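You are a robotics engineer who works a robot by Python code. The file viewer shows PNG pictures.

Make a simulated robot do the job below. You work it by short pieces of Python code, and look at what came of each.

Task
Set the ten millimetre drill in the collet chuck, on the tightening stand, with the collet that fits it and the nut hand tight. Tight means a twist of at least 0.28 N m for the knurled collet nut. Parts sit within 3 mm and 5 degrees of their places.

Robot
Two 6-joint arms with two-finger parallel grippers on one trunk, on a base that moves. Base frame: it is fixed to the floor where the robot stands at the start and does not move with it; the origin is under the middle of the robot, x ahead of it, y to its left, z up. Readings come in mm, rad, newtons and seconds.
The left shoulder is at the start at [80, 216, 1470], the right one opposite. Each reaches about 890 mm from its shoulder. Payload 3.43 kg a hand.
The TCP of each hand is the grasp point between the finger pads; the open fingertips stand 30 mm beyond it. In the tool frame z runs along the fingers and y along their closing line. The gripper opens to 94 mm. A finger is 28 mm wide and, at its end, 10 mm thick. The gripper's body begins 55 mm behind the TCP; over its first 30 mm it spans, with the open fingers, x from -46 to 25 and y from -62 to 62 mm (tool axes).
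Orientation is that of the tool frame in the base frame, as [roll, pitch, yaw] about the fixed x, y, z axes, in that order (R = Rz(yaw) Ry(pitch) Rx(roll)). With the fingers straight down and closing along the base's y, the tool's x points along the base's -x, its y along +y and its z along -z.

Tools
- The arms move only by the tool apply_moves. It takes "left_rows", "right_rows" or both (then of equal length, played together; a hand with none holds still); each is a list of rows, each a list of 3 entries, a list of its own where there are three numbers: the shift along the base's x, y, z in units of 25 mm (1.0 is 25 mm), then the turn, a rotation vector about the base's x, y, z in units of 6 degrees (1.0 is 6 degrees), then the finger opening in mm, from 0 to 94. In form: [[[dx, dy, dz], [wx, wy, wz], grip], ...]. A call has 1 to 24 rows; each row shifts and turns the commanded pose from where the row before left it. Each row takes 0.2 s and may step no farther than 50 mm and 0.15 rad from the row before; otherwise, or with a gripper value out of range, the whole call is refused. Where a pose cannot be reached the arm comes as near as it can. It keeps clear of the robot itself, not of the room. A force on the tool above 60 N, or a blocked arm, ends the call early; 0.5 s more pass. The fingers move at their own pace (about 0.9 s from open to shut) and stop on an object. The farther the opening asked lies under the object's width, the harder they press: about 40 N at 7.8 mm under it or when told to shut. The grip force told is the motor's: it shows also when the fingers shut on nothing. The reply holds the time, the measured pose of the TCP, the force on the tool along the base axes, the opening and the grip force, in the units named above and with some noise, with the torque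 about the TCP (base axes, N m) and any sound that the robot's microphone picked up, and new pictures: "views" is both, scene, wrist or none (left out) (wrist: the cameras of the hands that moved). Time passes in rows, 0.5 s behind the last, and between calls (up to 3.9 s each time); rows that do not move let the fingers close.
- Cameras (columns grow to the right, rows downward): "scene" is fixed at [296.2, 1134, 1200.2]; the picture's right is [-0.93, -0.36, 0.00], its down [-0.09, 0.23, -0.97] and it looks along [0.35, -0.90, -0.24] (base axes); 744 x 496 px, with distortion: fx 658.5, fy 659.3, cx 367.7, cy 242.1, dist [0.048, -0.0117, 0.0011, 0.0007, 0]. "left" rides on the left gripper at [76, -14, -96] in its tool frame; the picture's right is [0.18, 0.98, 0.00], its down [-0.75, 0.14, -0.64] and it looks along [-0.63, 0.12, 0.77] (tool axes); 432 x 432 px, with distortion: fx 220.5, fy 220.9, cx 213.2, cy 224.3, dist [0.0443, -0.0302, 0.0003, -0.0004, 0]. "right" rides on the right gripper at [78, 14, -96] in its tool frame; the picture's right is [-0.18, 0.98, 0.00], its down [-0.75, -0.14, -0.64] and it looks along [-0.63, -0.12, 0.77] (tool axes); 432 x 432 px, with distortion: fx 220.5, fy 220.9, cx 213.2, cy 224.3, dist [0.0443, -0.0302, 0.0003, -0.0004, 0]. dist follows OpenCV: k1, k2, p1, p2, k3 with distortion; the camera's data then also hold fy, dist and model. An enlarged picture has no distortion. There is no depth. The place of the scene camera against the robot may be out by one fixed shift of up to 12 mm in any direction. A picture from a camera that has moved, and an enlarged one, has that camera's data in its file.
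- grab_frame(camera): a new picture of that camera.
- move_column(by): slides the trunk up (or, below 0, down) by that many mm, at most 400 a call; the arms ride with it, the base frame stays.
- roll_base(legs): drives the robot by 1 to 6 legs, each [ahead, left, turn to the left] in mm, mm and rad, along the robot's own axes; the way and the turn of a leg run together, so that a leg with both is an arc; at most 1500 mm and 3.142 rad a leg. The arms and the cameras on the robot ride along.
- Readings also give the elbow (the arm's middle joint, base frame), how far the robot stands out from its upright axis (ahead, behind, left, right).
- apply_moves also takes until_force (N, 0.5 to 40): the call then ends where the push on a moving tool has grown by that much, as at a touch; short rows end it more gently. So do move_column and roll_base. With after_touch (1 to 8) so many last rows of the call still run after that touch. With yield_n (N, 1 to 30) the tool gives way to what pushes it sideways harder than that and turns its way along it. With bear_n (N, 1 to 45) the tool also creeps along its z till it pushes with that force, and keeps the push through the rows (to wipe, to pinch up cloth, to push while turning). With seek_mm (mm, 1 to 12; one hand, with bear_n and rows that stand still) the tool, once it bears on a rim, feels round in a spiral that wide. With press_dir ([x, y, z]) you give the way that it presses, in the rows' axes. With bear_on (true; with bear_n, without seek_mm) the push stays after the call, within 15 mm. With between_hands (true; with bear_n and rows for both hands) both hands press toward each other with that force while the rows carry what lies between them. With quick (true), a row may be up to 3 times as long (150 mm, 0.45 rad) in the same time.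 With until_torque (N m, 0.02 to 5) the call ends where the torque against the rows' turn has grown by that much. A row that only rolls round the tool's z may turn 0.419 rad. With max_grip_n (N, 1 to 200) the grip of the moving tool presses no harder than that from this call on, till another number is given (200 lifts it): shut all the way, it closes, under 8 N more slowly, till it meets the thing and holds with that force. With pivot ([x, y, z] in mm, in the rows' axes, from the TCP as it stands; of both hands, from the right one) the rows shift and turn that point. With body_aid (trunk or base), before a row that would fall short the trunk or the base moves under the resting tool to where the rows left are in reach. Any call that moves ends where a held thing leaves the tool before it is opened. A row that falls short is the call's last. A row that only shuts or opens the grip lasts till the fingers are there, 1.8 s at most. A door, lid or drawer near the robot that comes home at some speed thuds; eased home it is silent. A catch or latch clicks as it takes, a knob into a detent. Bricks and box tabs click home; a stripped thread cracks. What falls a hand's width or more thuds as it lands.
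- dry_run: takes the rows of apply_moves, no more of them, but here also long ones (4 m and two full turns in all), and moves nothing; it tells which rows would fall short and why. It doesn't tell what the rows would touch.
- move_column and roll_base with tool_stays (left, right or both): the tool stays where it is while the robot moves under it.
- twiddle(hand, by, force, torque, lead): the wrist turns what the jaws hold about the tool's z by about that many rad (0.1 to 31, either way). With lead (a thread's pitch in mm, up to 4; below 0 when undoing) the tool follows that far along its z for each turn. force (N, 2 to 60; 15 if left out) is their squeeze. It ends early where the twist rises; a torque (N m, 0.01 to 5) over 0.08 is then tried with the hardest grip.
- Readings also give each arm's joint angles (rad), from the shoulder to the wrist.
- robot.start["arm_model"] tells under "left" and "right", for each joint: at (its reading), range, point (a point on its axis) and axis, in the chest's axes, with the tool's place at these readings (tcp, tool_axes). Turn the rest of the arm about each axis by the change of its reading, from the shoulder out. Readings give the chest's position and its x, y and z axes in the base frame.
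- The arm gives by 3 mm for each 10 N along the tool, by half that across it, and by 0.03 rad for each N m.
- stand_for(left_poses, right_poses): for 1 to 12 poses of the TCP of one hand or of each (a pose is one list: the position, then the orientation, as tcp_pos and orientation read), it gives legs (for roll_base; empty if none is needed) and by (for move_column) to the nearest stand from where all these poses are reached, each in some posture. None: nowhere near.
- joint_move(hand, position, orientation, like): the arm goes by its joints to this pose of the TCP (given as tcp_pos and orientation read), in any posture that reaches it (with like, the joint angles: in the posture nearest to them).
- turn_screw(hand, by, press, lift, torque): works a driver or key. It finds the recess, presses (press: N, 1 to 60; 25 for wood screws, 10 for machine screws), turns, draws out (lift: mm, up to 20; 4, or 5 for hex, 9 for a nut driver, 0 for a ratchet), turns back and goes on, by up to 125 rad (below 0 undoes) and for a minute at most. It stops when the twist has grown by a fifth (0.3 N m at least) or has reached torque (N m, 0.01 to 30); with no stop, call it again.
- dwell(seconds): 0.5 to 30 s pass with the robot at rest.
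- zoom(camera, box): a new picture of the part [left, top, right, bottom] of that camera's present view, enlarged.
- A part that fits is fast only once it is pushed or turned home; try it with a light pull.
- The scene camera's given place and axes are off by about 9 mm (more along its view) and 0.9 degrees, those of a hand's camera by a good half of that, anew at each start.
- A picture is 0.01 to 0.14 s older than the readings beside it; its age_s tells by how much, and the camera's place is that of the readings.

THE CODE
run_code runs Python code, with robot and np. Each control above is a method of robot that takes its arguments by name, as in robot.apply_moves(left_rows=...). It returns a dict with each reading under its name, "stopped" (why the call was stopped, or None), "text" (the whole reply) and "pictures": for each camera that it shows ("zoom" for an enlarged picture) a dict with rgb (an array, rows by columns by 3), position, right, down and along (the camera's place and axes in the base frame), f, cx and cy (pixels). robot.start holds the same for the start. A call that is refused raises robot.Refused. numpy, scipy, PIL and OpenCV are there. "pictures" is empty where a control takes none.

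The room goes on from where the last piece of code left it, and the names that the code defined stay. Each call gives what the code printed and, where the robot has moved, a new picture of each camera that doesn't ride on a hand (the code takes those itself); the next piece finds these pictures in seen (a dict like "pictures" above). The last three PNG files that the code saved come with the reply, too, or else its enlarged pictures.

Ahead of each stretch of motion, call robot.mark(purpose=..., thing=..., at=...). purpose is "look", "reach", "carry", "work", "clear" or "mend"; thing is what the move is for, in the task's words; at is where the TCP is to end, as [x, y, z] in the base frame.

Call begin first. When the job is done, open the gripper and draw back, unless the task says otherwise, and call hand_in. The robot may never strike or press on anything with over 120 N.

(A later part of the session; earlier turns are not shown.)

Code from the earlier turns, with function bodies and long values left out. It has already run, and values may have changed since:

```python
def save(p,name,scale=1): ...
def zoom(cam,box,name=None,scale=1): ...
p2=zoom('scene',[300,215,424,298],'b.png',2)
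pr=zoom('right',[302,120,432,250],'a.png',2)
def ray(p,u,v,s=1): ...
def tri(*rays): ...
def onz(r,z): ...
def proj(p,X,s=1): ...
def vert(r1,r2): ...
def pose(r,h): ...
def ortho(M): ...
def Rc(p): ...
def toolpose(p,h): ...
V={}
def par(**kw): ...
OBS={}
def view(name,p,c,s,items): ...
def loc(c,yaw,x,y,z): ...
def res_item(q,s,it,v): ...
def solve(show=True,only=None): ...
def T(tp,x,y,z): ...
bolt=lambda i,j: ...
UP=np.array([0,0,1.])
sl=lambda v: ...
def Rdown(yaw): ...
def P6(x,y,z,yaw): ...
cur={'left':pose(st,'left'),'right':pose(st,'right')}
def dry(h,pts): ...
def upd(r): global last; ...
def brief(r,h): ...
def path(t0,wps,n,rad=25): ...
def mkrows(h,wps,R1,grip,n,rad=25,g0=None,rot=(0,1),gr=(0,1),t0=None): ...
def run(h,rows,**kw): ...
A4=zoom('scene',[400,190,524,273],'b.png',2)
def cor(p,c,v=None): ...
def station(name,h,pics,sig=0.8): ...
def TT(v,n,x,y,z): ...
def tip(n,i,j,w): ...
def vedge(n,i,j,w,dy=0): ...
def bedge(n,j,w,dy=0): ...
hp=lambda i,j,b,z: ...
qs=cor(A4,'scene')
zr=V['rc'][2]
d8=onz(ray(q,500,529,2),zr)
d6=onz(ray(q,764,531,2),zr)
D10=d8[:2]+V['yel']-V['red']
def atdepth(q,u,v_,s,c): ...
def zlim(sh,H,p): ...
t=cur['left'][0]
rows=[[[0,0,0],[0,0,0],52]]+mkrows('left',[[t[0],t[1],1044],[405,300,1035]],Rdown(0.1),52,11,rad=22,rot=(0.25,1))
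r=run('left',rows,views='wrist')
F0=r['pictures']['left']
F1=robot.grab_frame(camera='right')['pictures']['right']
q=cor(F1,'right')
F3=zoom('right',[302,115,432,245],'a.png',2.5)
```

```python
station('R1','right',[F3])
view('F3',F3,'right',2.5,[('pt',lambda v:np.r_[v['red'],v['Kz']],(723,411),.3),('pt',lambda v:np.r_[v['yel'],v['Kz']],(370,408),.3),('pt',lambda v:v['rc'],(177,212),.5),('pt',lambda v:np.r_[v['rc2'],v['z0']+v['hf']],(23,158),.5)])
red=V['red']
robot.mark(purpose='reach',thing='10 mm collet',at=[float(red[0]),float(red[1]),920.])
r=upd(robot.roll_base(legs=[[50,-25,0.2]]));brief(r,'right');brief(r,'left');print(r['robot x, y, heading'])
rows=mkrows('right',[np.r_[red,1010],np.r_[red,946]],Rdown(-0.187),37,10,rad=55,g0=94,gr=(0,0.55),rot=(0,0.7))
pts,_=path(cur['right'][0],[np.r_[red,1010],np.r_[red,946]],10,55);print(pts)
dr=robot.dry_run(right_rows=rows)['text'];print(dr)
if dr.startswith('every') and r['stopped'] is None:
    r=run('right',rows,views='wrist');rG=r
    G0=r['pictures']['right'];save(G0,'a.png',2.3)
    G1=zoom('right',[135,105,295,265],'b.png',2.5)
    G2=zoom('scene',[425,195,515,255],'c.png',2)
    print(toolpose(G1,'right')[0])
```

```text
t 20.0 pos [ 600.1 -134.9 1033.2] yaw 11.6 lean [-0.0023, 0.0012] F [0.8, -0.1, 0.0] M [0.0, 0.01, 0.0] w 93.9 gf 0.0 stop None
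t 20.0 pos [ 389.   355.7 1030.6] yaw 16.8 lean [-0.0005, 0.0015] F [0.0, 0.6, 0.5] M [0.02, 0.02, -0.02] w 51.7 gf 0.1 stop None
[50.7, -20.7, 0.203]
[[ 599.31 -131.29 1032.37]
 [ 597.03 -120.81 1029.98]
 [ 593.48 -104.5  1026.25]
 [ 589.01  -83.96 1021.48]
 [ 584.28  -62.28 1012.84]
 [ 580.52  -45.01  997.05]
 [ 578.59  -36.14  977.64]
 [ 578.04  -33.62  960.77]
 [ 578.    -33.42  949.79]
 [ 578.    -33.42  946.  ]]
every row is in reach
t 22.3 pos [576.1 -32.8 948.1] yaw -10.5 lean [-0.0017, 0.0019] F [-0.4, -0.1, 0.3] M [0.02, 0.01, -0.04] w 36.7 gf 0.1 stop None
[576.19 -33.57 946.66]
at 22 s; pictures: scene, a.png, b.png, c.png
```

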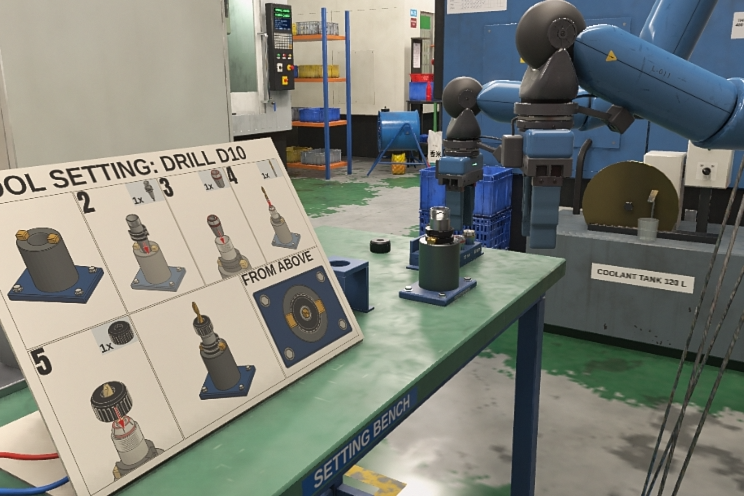

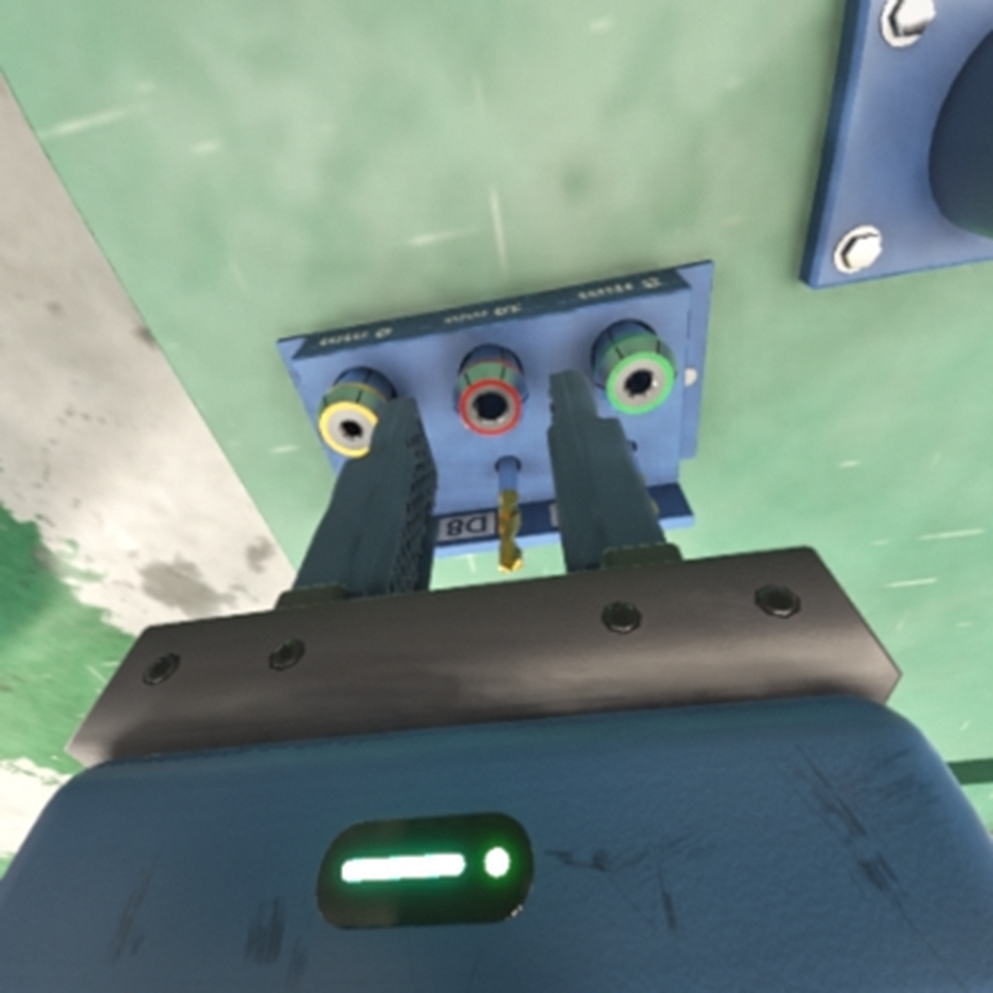

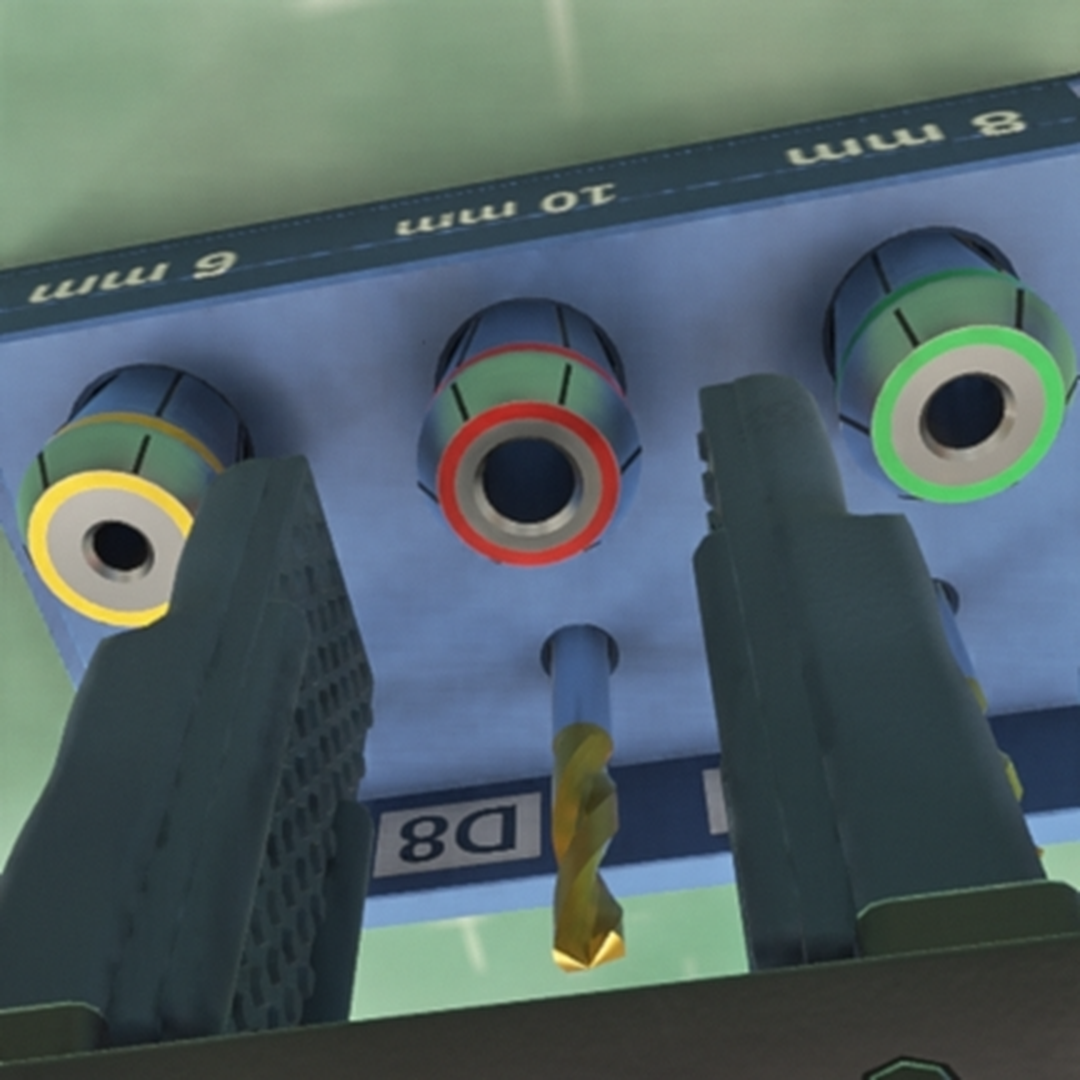

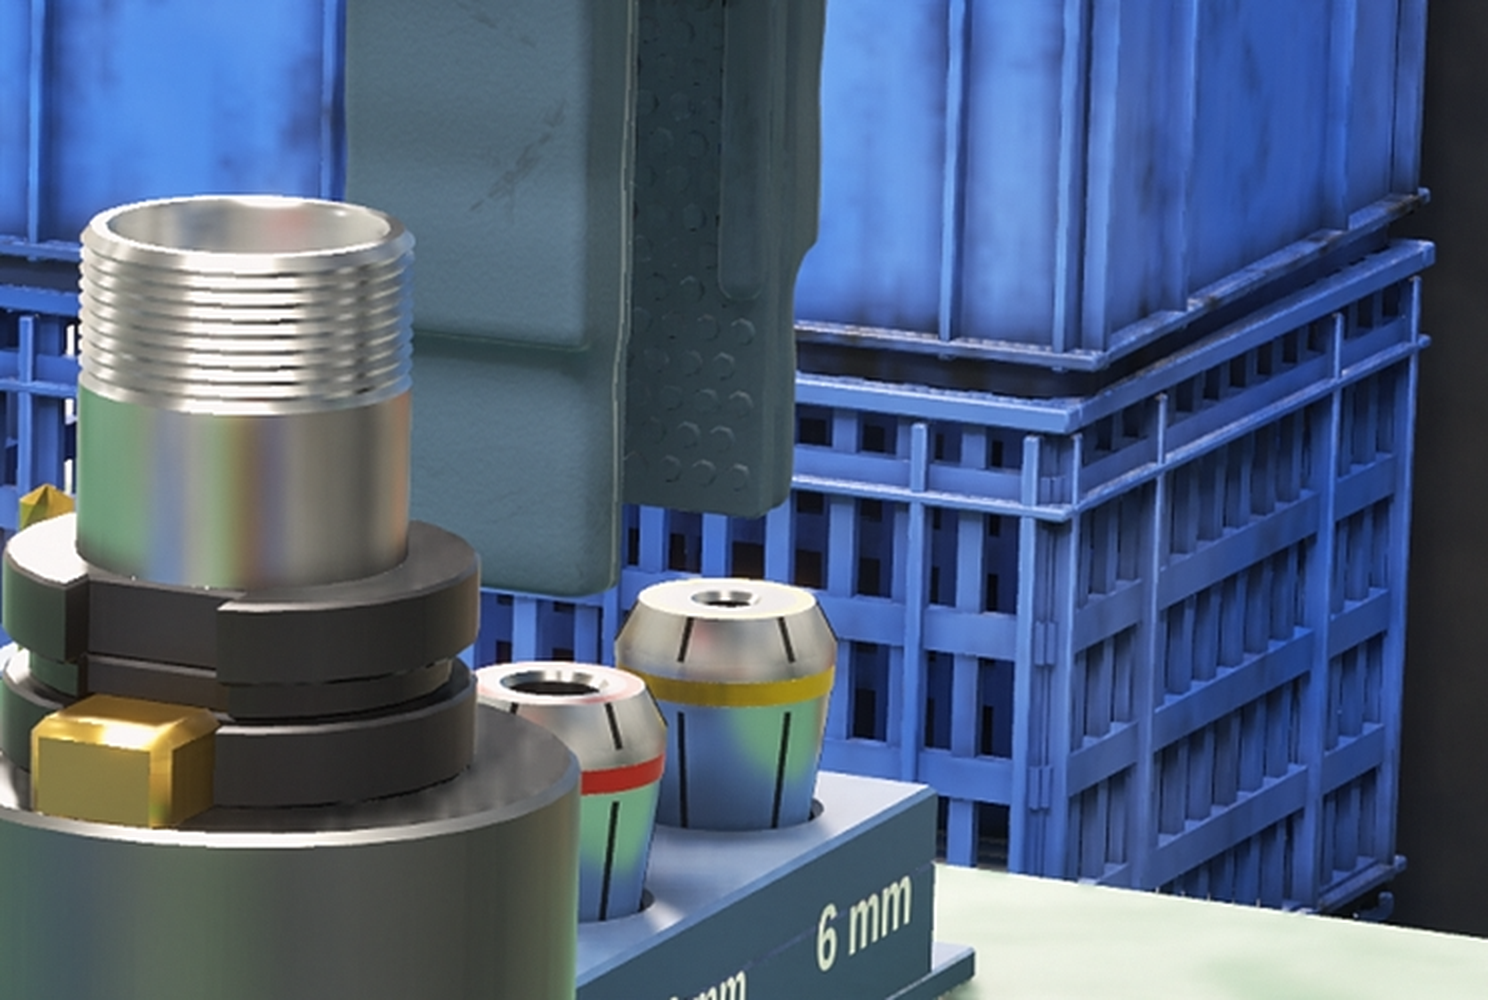

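```python
def undist(p,u,v_,s):
    o,d=ray(p,u,v_,s);q={k:x for k,x in p.items() if k not in('dist','fy')};return tuple(proj(q,o+d*100,s)[0])
def nod(p): return {k:x for k,x in p.items() if k not in('dist','fy')}
G0n=nod(G0)
station('R2','right',[G1,G0n],1.2)
par(Kr=(10.2,1),Kb=(5,1),Kc=(0.8,0.5),d8=([617,-40,938],5))
view('G1',G1,'right',2.5,[('pt',tip('R2',1,-1,36.7),(304,454),.25),('pt',tip('R2',1,1,36.7),(699,387),.25),('pt',tip('R2',-1,-1,36.7),(375,690),.4),
  ('cir',lambda v:(np.r_[v['red'],v['Kz']],v['Kr']),[(437,485),(621,483),(529,401),(529,567)],.2),('cir',lambda v:(np.r_[v['yel'],v['Kz']],v['Kr']),[(28,535),(110,470),(128,628)],.25),
  ('cir',lambda v:(np.r_[v['red'],v['Kz']-v['Kc']],v['Kb']),[(483,481),(575,480),(528,438),(528,522)],.2),('pt',lambda v:v['d8'],(589,968),.4)])
OBS['A4'][3].append(('pt',lambda v:v['d8'],(475,303),.3));OBS['pr'][3].append(('pt',lambda v:v['d8'],(725,752),.6))
view('G0',G0n,'right',2.3,[('pt',bolt(-1,-1),undist(G0,913,17,2.3),.8),('pt',bolt(1,-1),undist(G0,864,251,2.3),.8),('pt',lambda v:v['rc'],undist(G0,294,359,2.3),.8),('pt',lambda v:np.r_[v['rf'],v['z0']+v['hf']],undist(G0,697,457,2.3),1)])
view('G2',G2,'scene',2,[('line',bedge('R2',1,36.7,9),[(490,590),(570,597)],.4),('line',bedge('R2',-1,36.7),[(640,505),(745,516)],.3),('line',vedge('R2',1,1,36.7),[(620,560)],.4)])
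solve(only=['red','yel','Kz','Kr','Kb','Kc','R0','R1','R2','right_t','right_r','S','N','z0','d8'])
print(np.r_[V['red'],V['Kz']]-TT(V,'R2',0,0,30))
```

```text
right_t [0.91, 6.41, -4.97] +- [0.467, 0.59, 0.516]
right_r [0.0022, -0.0017, -0.0065] +- [0.004, 0.003, 0.002]
z0 850.52 +- [0.734]
S [565.61, 146.72] +- [0.421, 0.502]
red [577.97, -33.41] +- [0.478, 0.495]
yel [569.09, -80.43] +- [0.49, 0.503]
Kz 902.08 +- [0.613]
R0 [-0.24, -0.16, 1.11] +- [0.506, 0.564, 0.522]
N [744.69, -61.61] +- [0.988, 1.849]
R1 [0.3909, -0.0231, 0.023] +- [0.569, 0.582, 0.665]
R2 [-0.55, 0.67, 2.52] +- [0.459, 0.48, 0.507]
Kr 10.27 +- [0.102]
Kb 5.17 +- [0.108]
Kc 1.2 +- [0.326]
d8 [617.37, -41.02, 937.86] +- [0.542, 0.591, 0.641]
fl [0.08, 0.21]
fl2 [0.12, 0.08]
fr [0.08, 0.4]
fr2 [0.08, 0.37, 0.04, 0.1, 0.17]
p5 [0.26, 0.3, 0.22, 0.24, 0.16]
p3 [0.15, 0.25, 0.13, 0.26, 0.23]
p1 [0.15, 0.07, 0.11, 0.13]
pr [0.07, 0.04, 0.2]
pl [0.36, 0.37, 0.41, 1.23]
p4 [0.19, 0.2, 0.2]
pl2 [0.35, 0.13, 0.17, 0.38, 0.09, 0.04, 0.01]
p2 [0.03, 0.17, 0.37, 0.56]
S0 [0.06]
k2 [0.08, 0.02, 0.06, 0.02, 0.17, 0.1]
k1 [0.17, 0.06, 0.08, 0.1, 0.08, 0.04, 0.09, 0.06, 0.42]
A5 [0.38, 0.17, 0.27, 0.19]
A2 [0.27, 0.28, 0.29, 0.02]
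A4 [0.19, 0.13, 0.06]
A1 [0.18, 0.2, 0.25]
A3 [0.69, 0.42, 0.16, 0.11, 0.53, 0.26, 0.27, 0.27, 0.38, 0.21, 0.25, 0.12]
D1 [0.18, 0.19, 0.35, 0.25, 0.36, 0.18, 0.08, 0.41, 0.4, 0.44]
D3 [0.18, 0.2, 0.07, 0.11]
p2n [0.08, 0.05, 0.07, 0.13]
F3 [0.09, 0.09, 0.25, 0.15]
G1 [0.1, 0.1, 0.57, 0.12, 0.15, 0.09, 0.13]
G0 [0.82, 0.46, 0.99, 0.78]
G2 [0.34, 0.14, 0.2]
[  2.24  -0.49 -17.1 ]
at 22 s; pictures: none, as the robot has not moved
```

```python
tgt=cur['right'][0]+[2.2,-0.5,-28.3]
rows=mkrows('right',[tgt],None,37,4)+[[[0,0,0],[0,0,0],0]]
robot.mark(purpose='reach',thing='10 mm collet',at=tgt.tolist())
r=run('right',rows,views='wrist',max_grip_n=22)
H1=zoom('right',[135,120,295,280],'b.png',2.5)
H2=zoom('scene',[425,205,515,265],'c.png',2)
print(toolpose(H1,'right')[0])
```

```text
t 24.6 pos [578.7 -34.3 919.6] yaw -11.1 lean [0.0011, 0.0004] F [0.4, -0.9, 1.5] M [-0.07, 0.02, 0.02] w 24.9 gf 19.6 stop None
[579.06 -34.5  918.53]
at 25 s; pictures: scene, b.png, c.png
```

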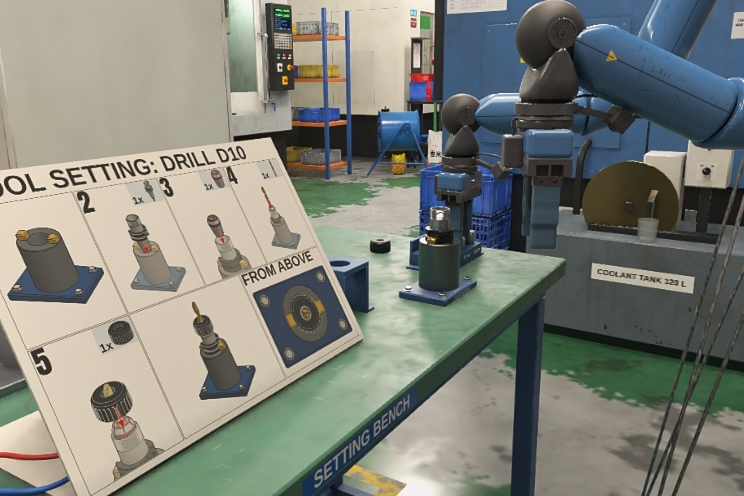

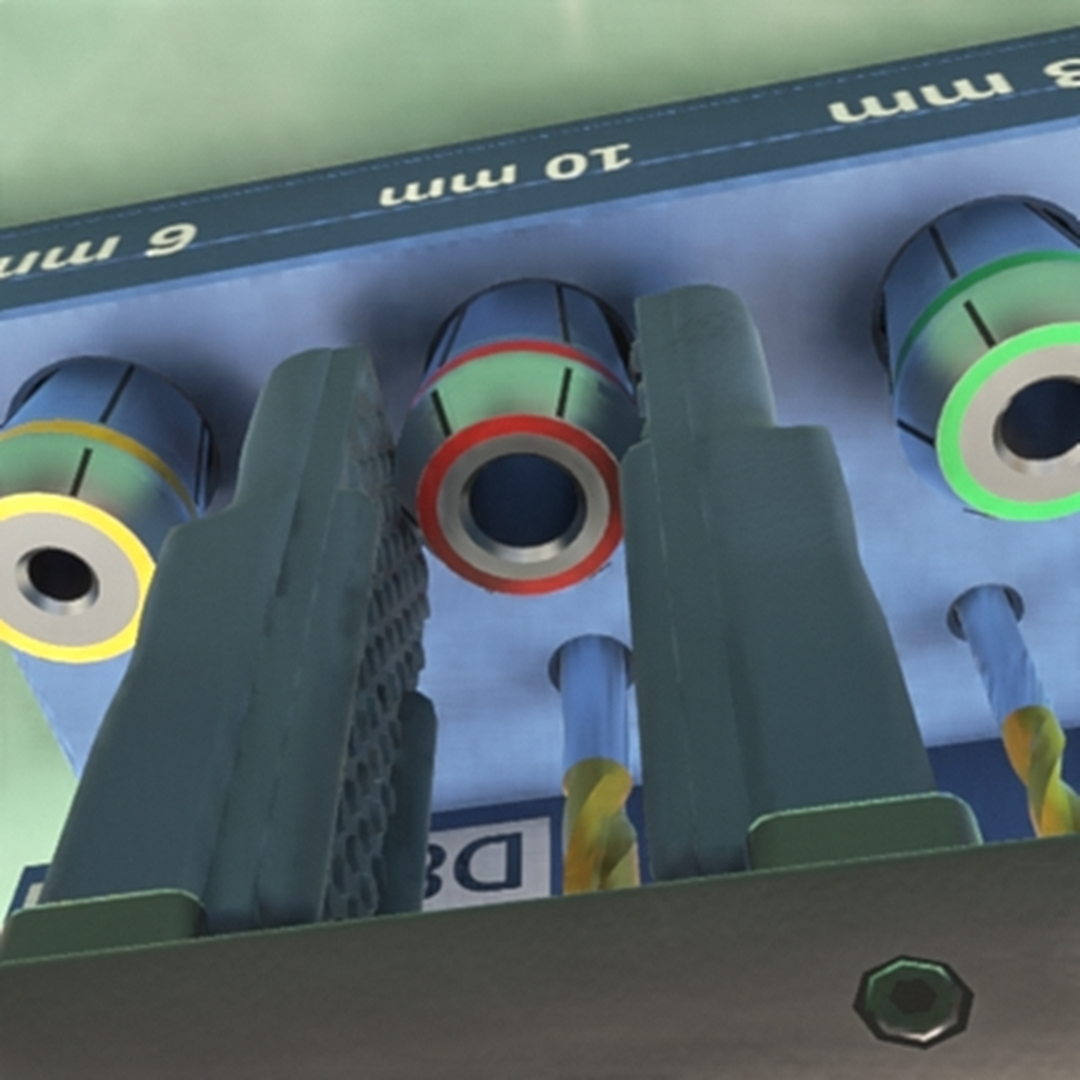

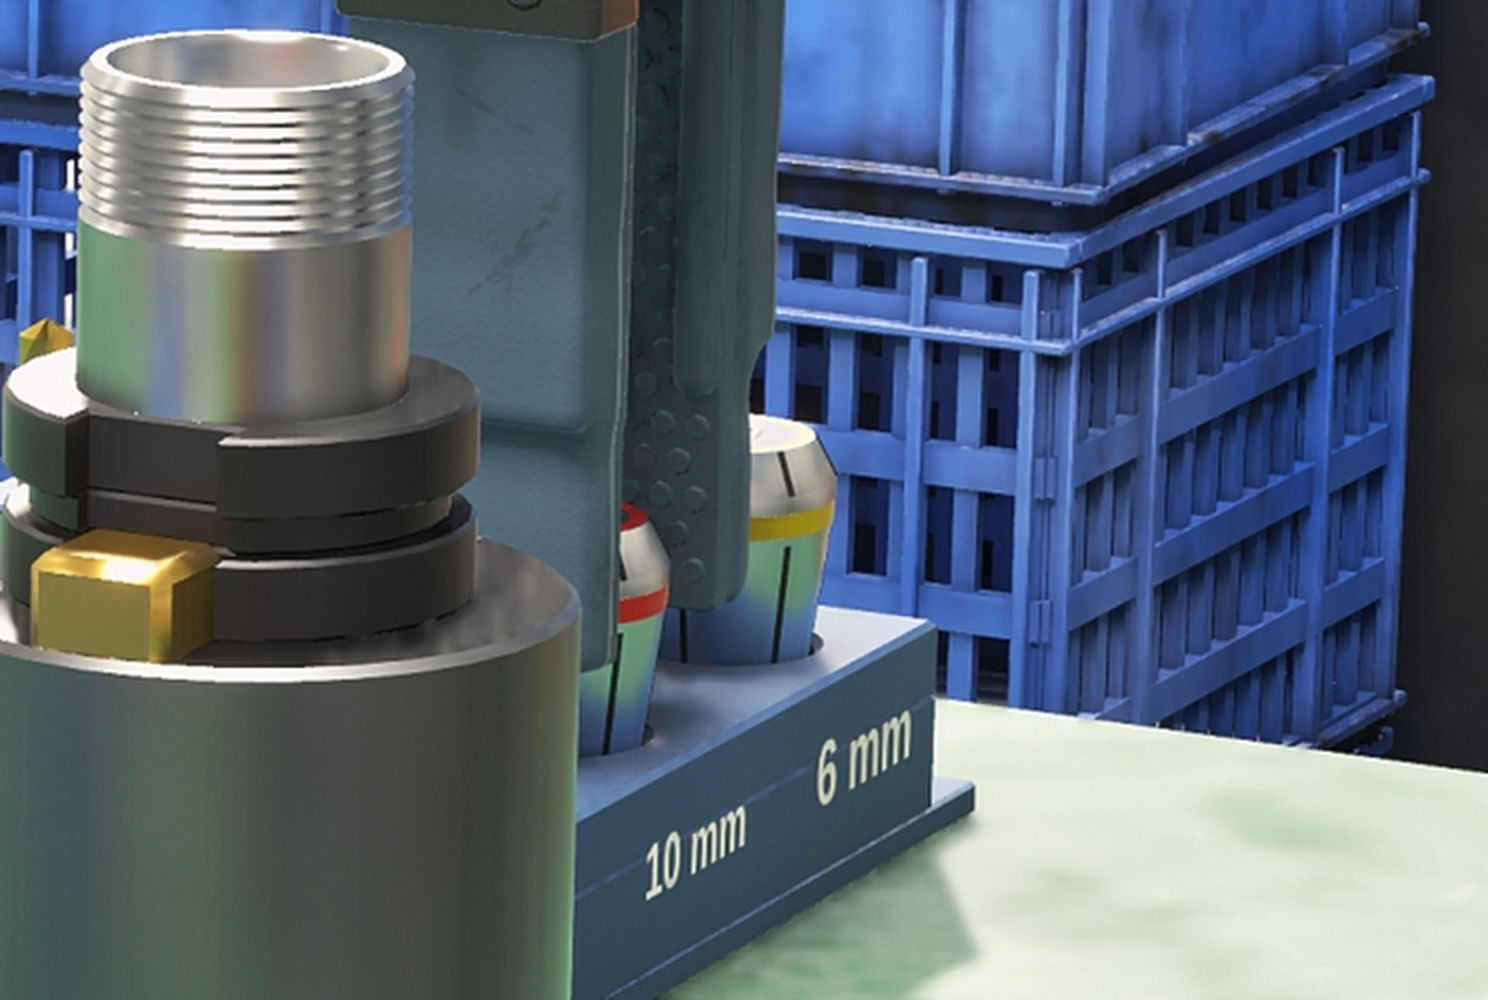

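```python
S=V['S'];t=cur['right'][0];e=t[:2]+S-V['red']
wp=[[t[0],t[1],1015],[e[0]+2,e[1]-35,1070],[e[0],e[1],1050]]
rows=mkrows('right',wp,None,0,14,rad=[55,40]);print(path(t,wp,14,[55,40])[0])
dr=robot.dry_run(right_rows=rows)['text'];print(dr)
robot.mark(purpose='carry',thing='10 mm collet',at=[float(e[0]),float(e[1]),1020.])
if dr.startswith('every'):
    r=run('right',rows,views='wrist')
    I1=zoom('right',[115,55,315,255],'b.png',2.5)
    I2=zoom('scene',[395,165,495,232],'c.png',2)
    I3=robot.grab_frame(camera='left')['pictures']['left'];save(I3,'a.png',2)
    print(toolpose(I1,'right')[0])
```

```text
[[ 578.7   -34.3   923.03]
 [ 578.7   -34.3   933.15]
 [ 578.7   -34.3   949.45]
 [ 578.66  -33.67  971.08]
 [ 578.19  -27.12  996.04]
 [ 576.95   -9.85 1018.9 ]
 [ 575.09   16.26 1034.13]
 [ 573.06   44.65 1044.92]
 [ 571.14   71.63 1055.14]
 [ 569.4    96.64 1061.44]
 [ 568.    118.16 1060.63]
 [ 567.04  133.74 1056.04]
 [ 566.51  142.84 1051.66]
 [ 566.34  145.83 1050.  ]]
every row is in reach
t 27.9 pos [ 567.   146.4 1050. ] yaw -11.1 lean [0.0011, 0.0004] F [-0.7, 0.0, -0.8] M [0.03, 0.01, 0.0] w 24.9 gf 19.7 stop None
[ 565.65  148.12 1049.42]
at 28 s; pictures: scene, b.png, c.png, a.png
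```

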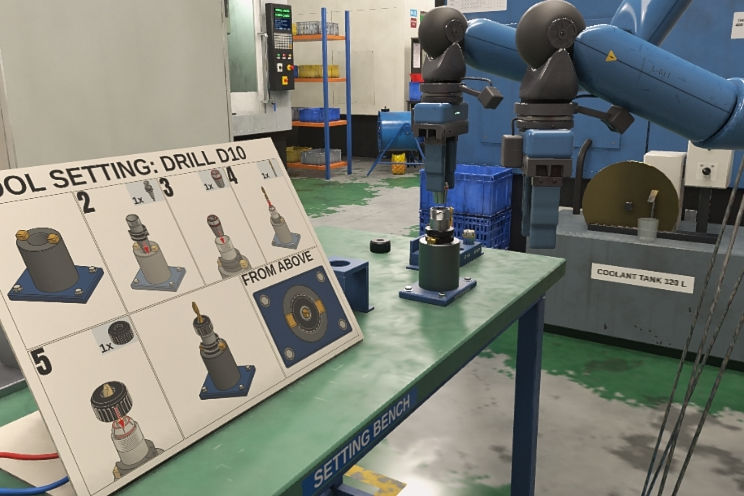

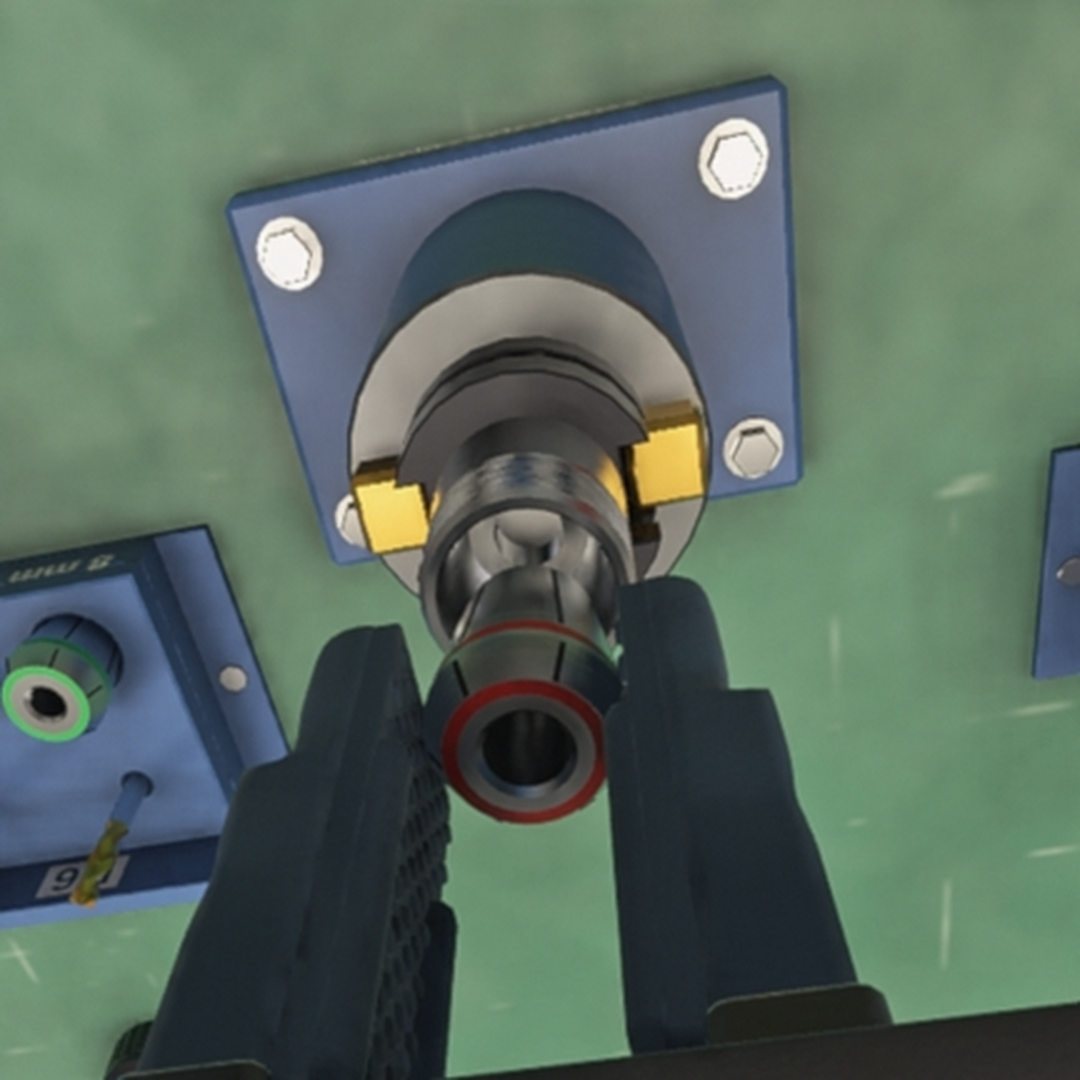

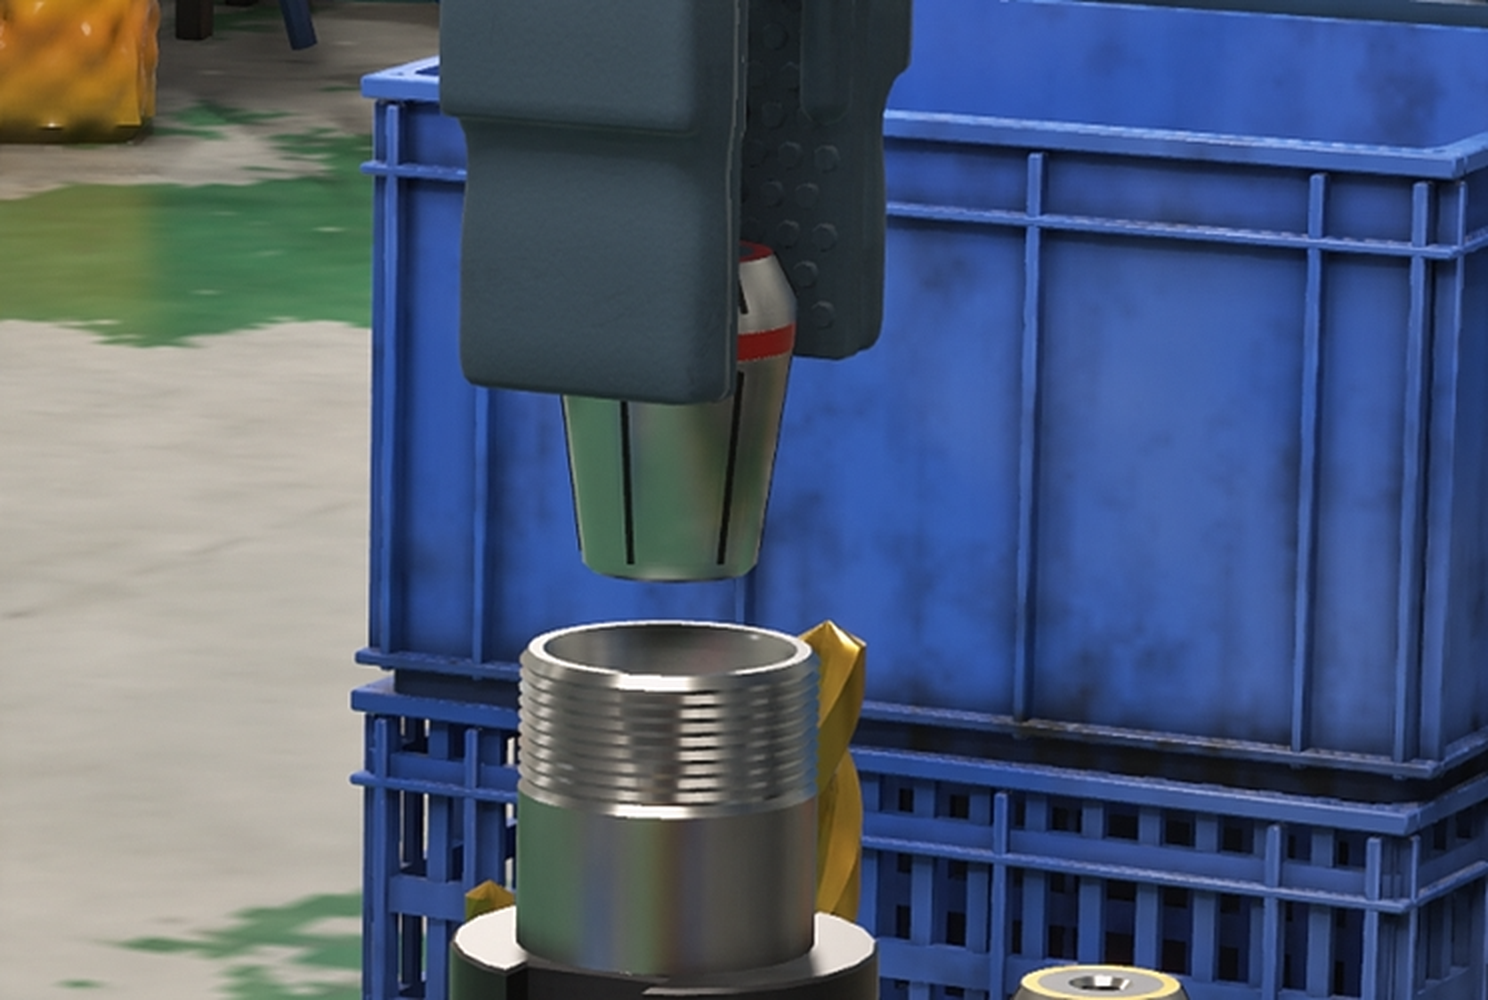

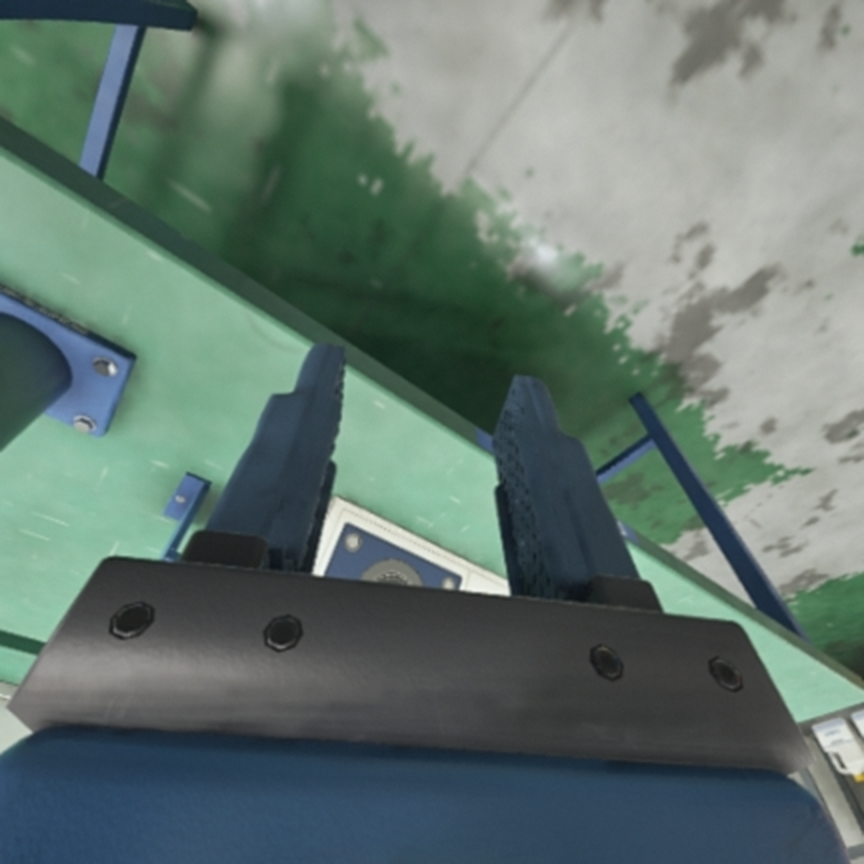

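```python
station('R3','right',[I1],1.2)
par(Tz=(989.4,3),K3=([566,147,1032],5))
view('I1',I1,'right',2.5,[('pt',bolt(-1,-1),(286,258),.4),('pt',bolt(-1,1),(736,163),.4),('pt',bolt(1,1),(756,453),.4),
   ('cir',lambda v:(np.r_[v['S'],v['Tz']],v['CRi']),[(439,590),(530,510),(470,530),(595,537),(617,585)],.3),('cyl',lambda v:(v['S'],v['SR']),[(398,280),(366,372),(666,282),(690,355)],.4),
   ('cir',lambda v:(v['K3'],v['Kr']),[(442,750),(528,679),(528,824),(606,750)],.2),('pt',tip('R3',1,-1,24.9),(401,622),.3),('pt',tip('R3',1,1,24.9),(620,585),.3)])
view('I2',I2,'scene',2,[('cir',lambda v:(np.r_[v['S'],v['Tz']],v['CRi']),[(545,648),(797,650),(670,675),(670,624)],.2),('cir',lambda v:(v['K3'],v['Kr']),[(772,251),(745,260)],.3),
   ('line',lambda v:(v['K3'],UP),[(669.5,563)],.3),('line',bedge('R3',1,24.9,9),[(490,386),(690,403)],.4),('line',bedge('R3',-1,24.9),[(800,356),(835,359)],.3)])
solve(show=False,only=['S','Tz','K3','R3','right_t','right_r','N'])
off=V['S']-V['K3'][:2];tipz=TT(V,'R3',0,0,30);print(off,tipz,tipz[2]-V['Tz'])
if np.abs(off).max()<2:
    dz=[3,5,5,5,4,3,2,1.5,1.5,1.5,1]
    rows=[[[(off[0]/25/3 if i<3 else 0),(off[1]/25/3 if i<3 else 0),-d/25],[0,0,0],0] for i,d in enumerate(dz)]
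    robot.mark(purpose='carry',thing='10 mm collet',at=[566.,146.5,1020.])
    r=run('right',rows,views='wrist',until_force=5)
    J1=zoom('right',[135,110,295,270],'b.png',2.5)
    J2=zoom('scene',[395,165,495,232],'c.png',2)
```

```text
right_t [0.81, 7.12, -5.01] +- [0.306, 0.37, 0.472]
right_r [0.0062, -0.0015, -0.0061] +- [0.002, 0.002, 0.001]
S [565.49, 146.98] +- [0.396, 0.455]
N [744.55, -62.03] +- [0.931, 1.809]
R3 [-0.05, -0.92, 0.6] +- [0.422, 0.461, 0.45]
Tz 989.43 +- [0.517]
K3 [565.64, 146.85, 1031.95] +- [0.432, 0.501, 0.549]
[-0.14  0.14] [ 565.71  147.16 1020.02] 30.582008562204464
t 30.6 pos [ 565.3  146.6 1020.6] yaw -11.1 lean [0.0011, 0.0004] F [0.4, 0.5, 1.6] M [-0.02, 0.01, 0.01] w 24.9 gf 19.7 stop stopped in row 11 (right hand): the force on the tool changed by as much as was asked; the commanded pose now lies on the row's line, as far along as the tool got
at 31 s; pictures: scene, b.png, c.png
```

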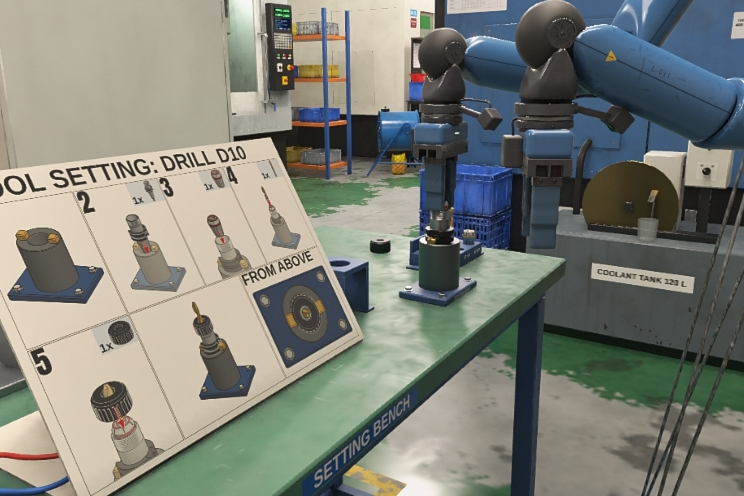

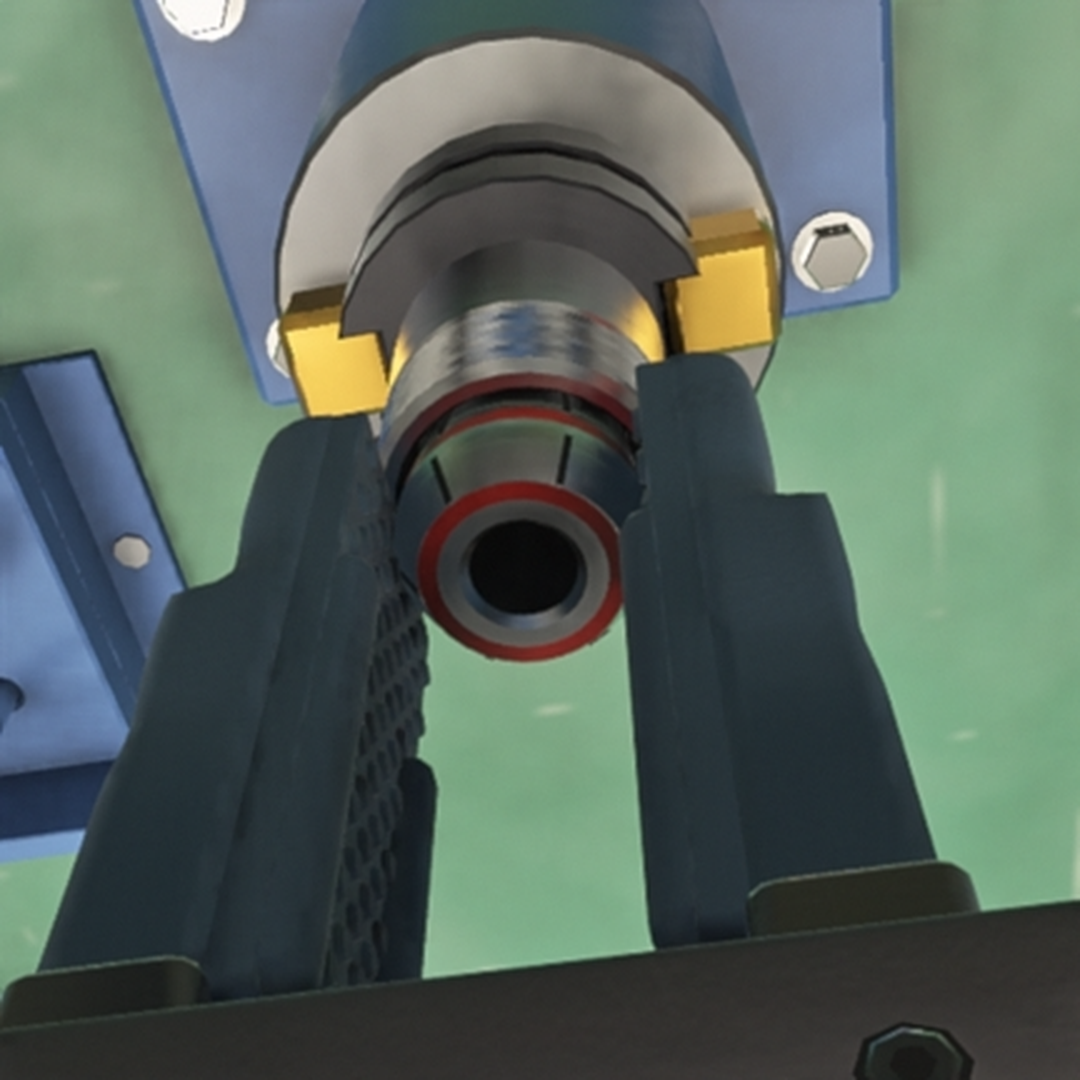

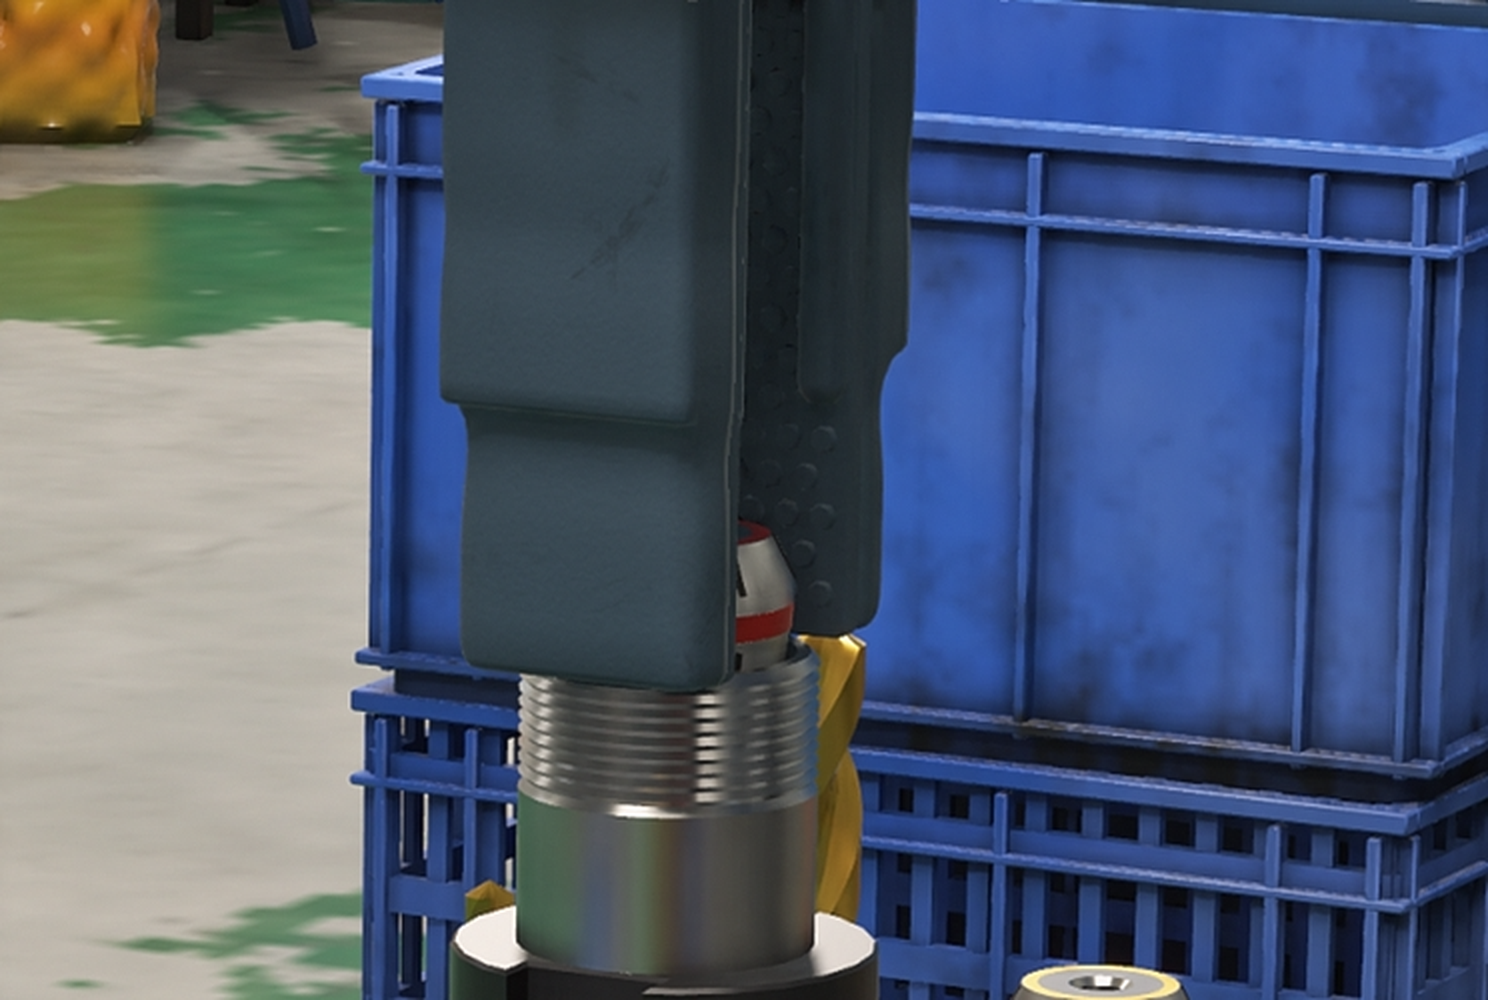

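```python
robot.mark(purpose='clear',thing='10 mm collet',at=cur['right'][0].tolist())
r=run('right',[[[0,0,0],[0,0,0],37]])
J3=zoom('scene',[410,180,470,220],'a.png',2)
t=cur['right'][0];Dp=np.array([608.3,-87.5])
wp=[[t[0],t[1],1056],[Dp[0],Dp[1],1025],[Dp[0],Dp[1],986]]
rows=mkrows('right',wp,None,28,13,rad=[22,35],g0=37,gr=(0.3,0.6));print(path(t,wp,13,[22,35])[0])
dr=robot.dry_run(right_rows=rows)['text'];print(dr)
robot.mark(purpose='reach',thing='ten millimetre drill',at=[608.3,-87.5,945.])
if dr.startswith('every'):
    r=run('right',rows,views='wrist')
    K1=zoom('right',[135,75,295,235],'b.png',2.5)
    K2=zoom('scene',[405,180,495,240],'c.png',2)
    K0=r['pictures']['right']
    print(toolpose(K1,'right')[0])
```

```text
t 31.4 pos [ 566.2  144.4 1018.5] yaw -11.1 lean [0.0011, 0.0004] F [0.1, -0.2, 0.1] M [0.0, 0.0, 0.0] w 36.5 gf 0.0 stop None
[[ 566.2   144.4  1022.76]
 [ 566.21  144.35 1035.3 ]
 [ 567.81  135.56 1051.99]
 [ 572.48  109.82 1051.38]
 [ 578.02   79.28 1047.29]
 [ 584.1    45.79 1042.82]
 [ 590.36   11.29 1038.21]
 [ 596.45  -22.2  1033.73]
 [ 601.99  -52.74 1029.65]
 [ 606.31  -76.52 1019.89]
 [ 608.05  -86.12 1002.69]
 [ 608.3   -87.49  990.26]
 [ 608.3   -87.5   986.  ]]
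every row is in reach
t 34.3 pos [607.1 -86.4 989.1] yaw -10.6 lean [0.0015, 0.0024] F [0.5, -0.6, -0.1] M [0.01, 0.0, 0.01] w 27.6 gf 0.1 stop None
[606.36 -86.23 987.09]
at 34 s; pictures: scene, a.png, b.png, c.png
```

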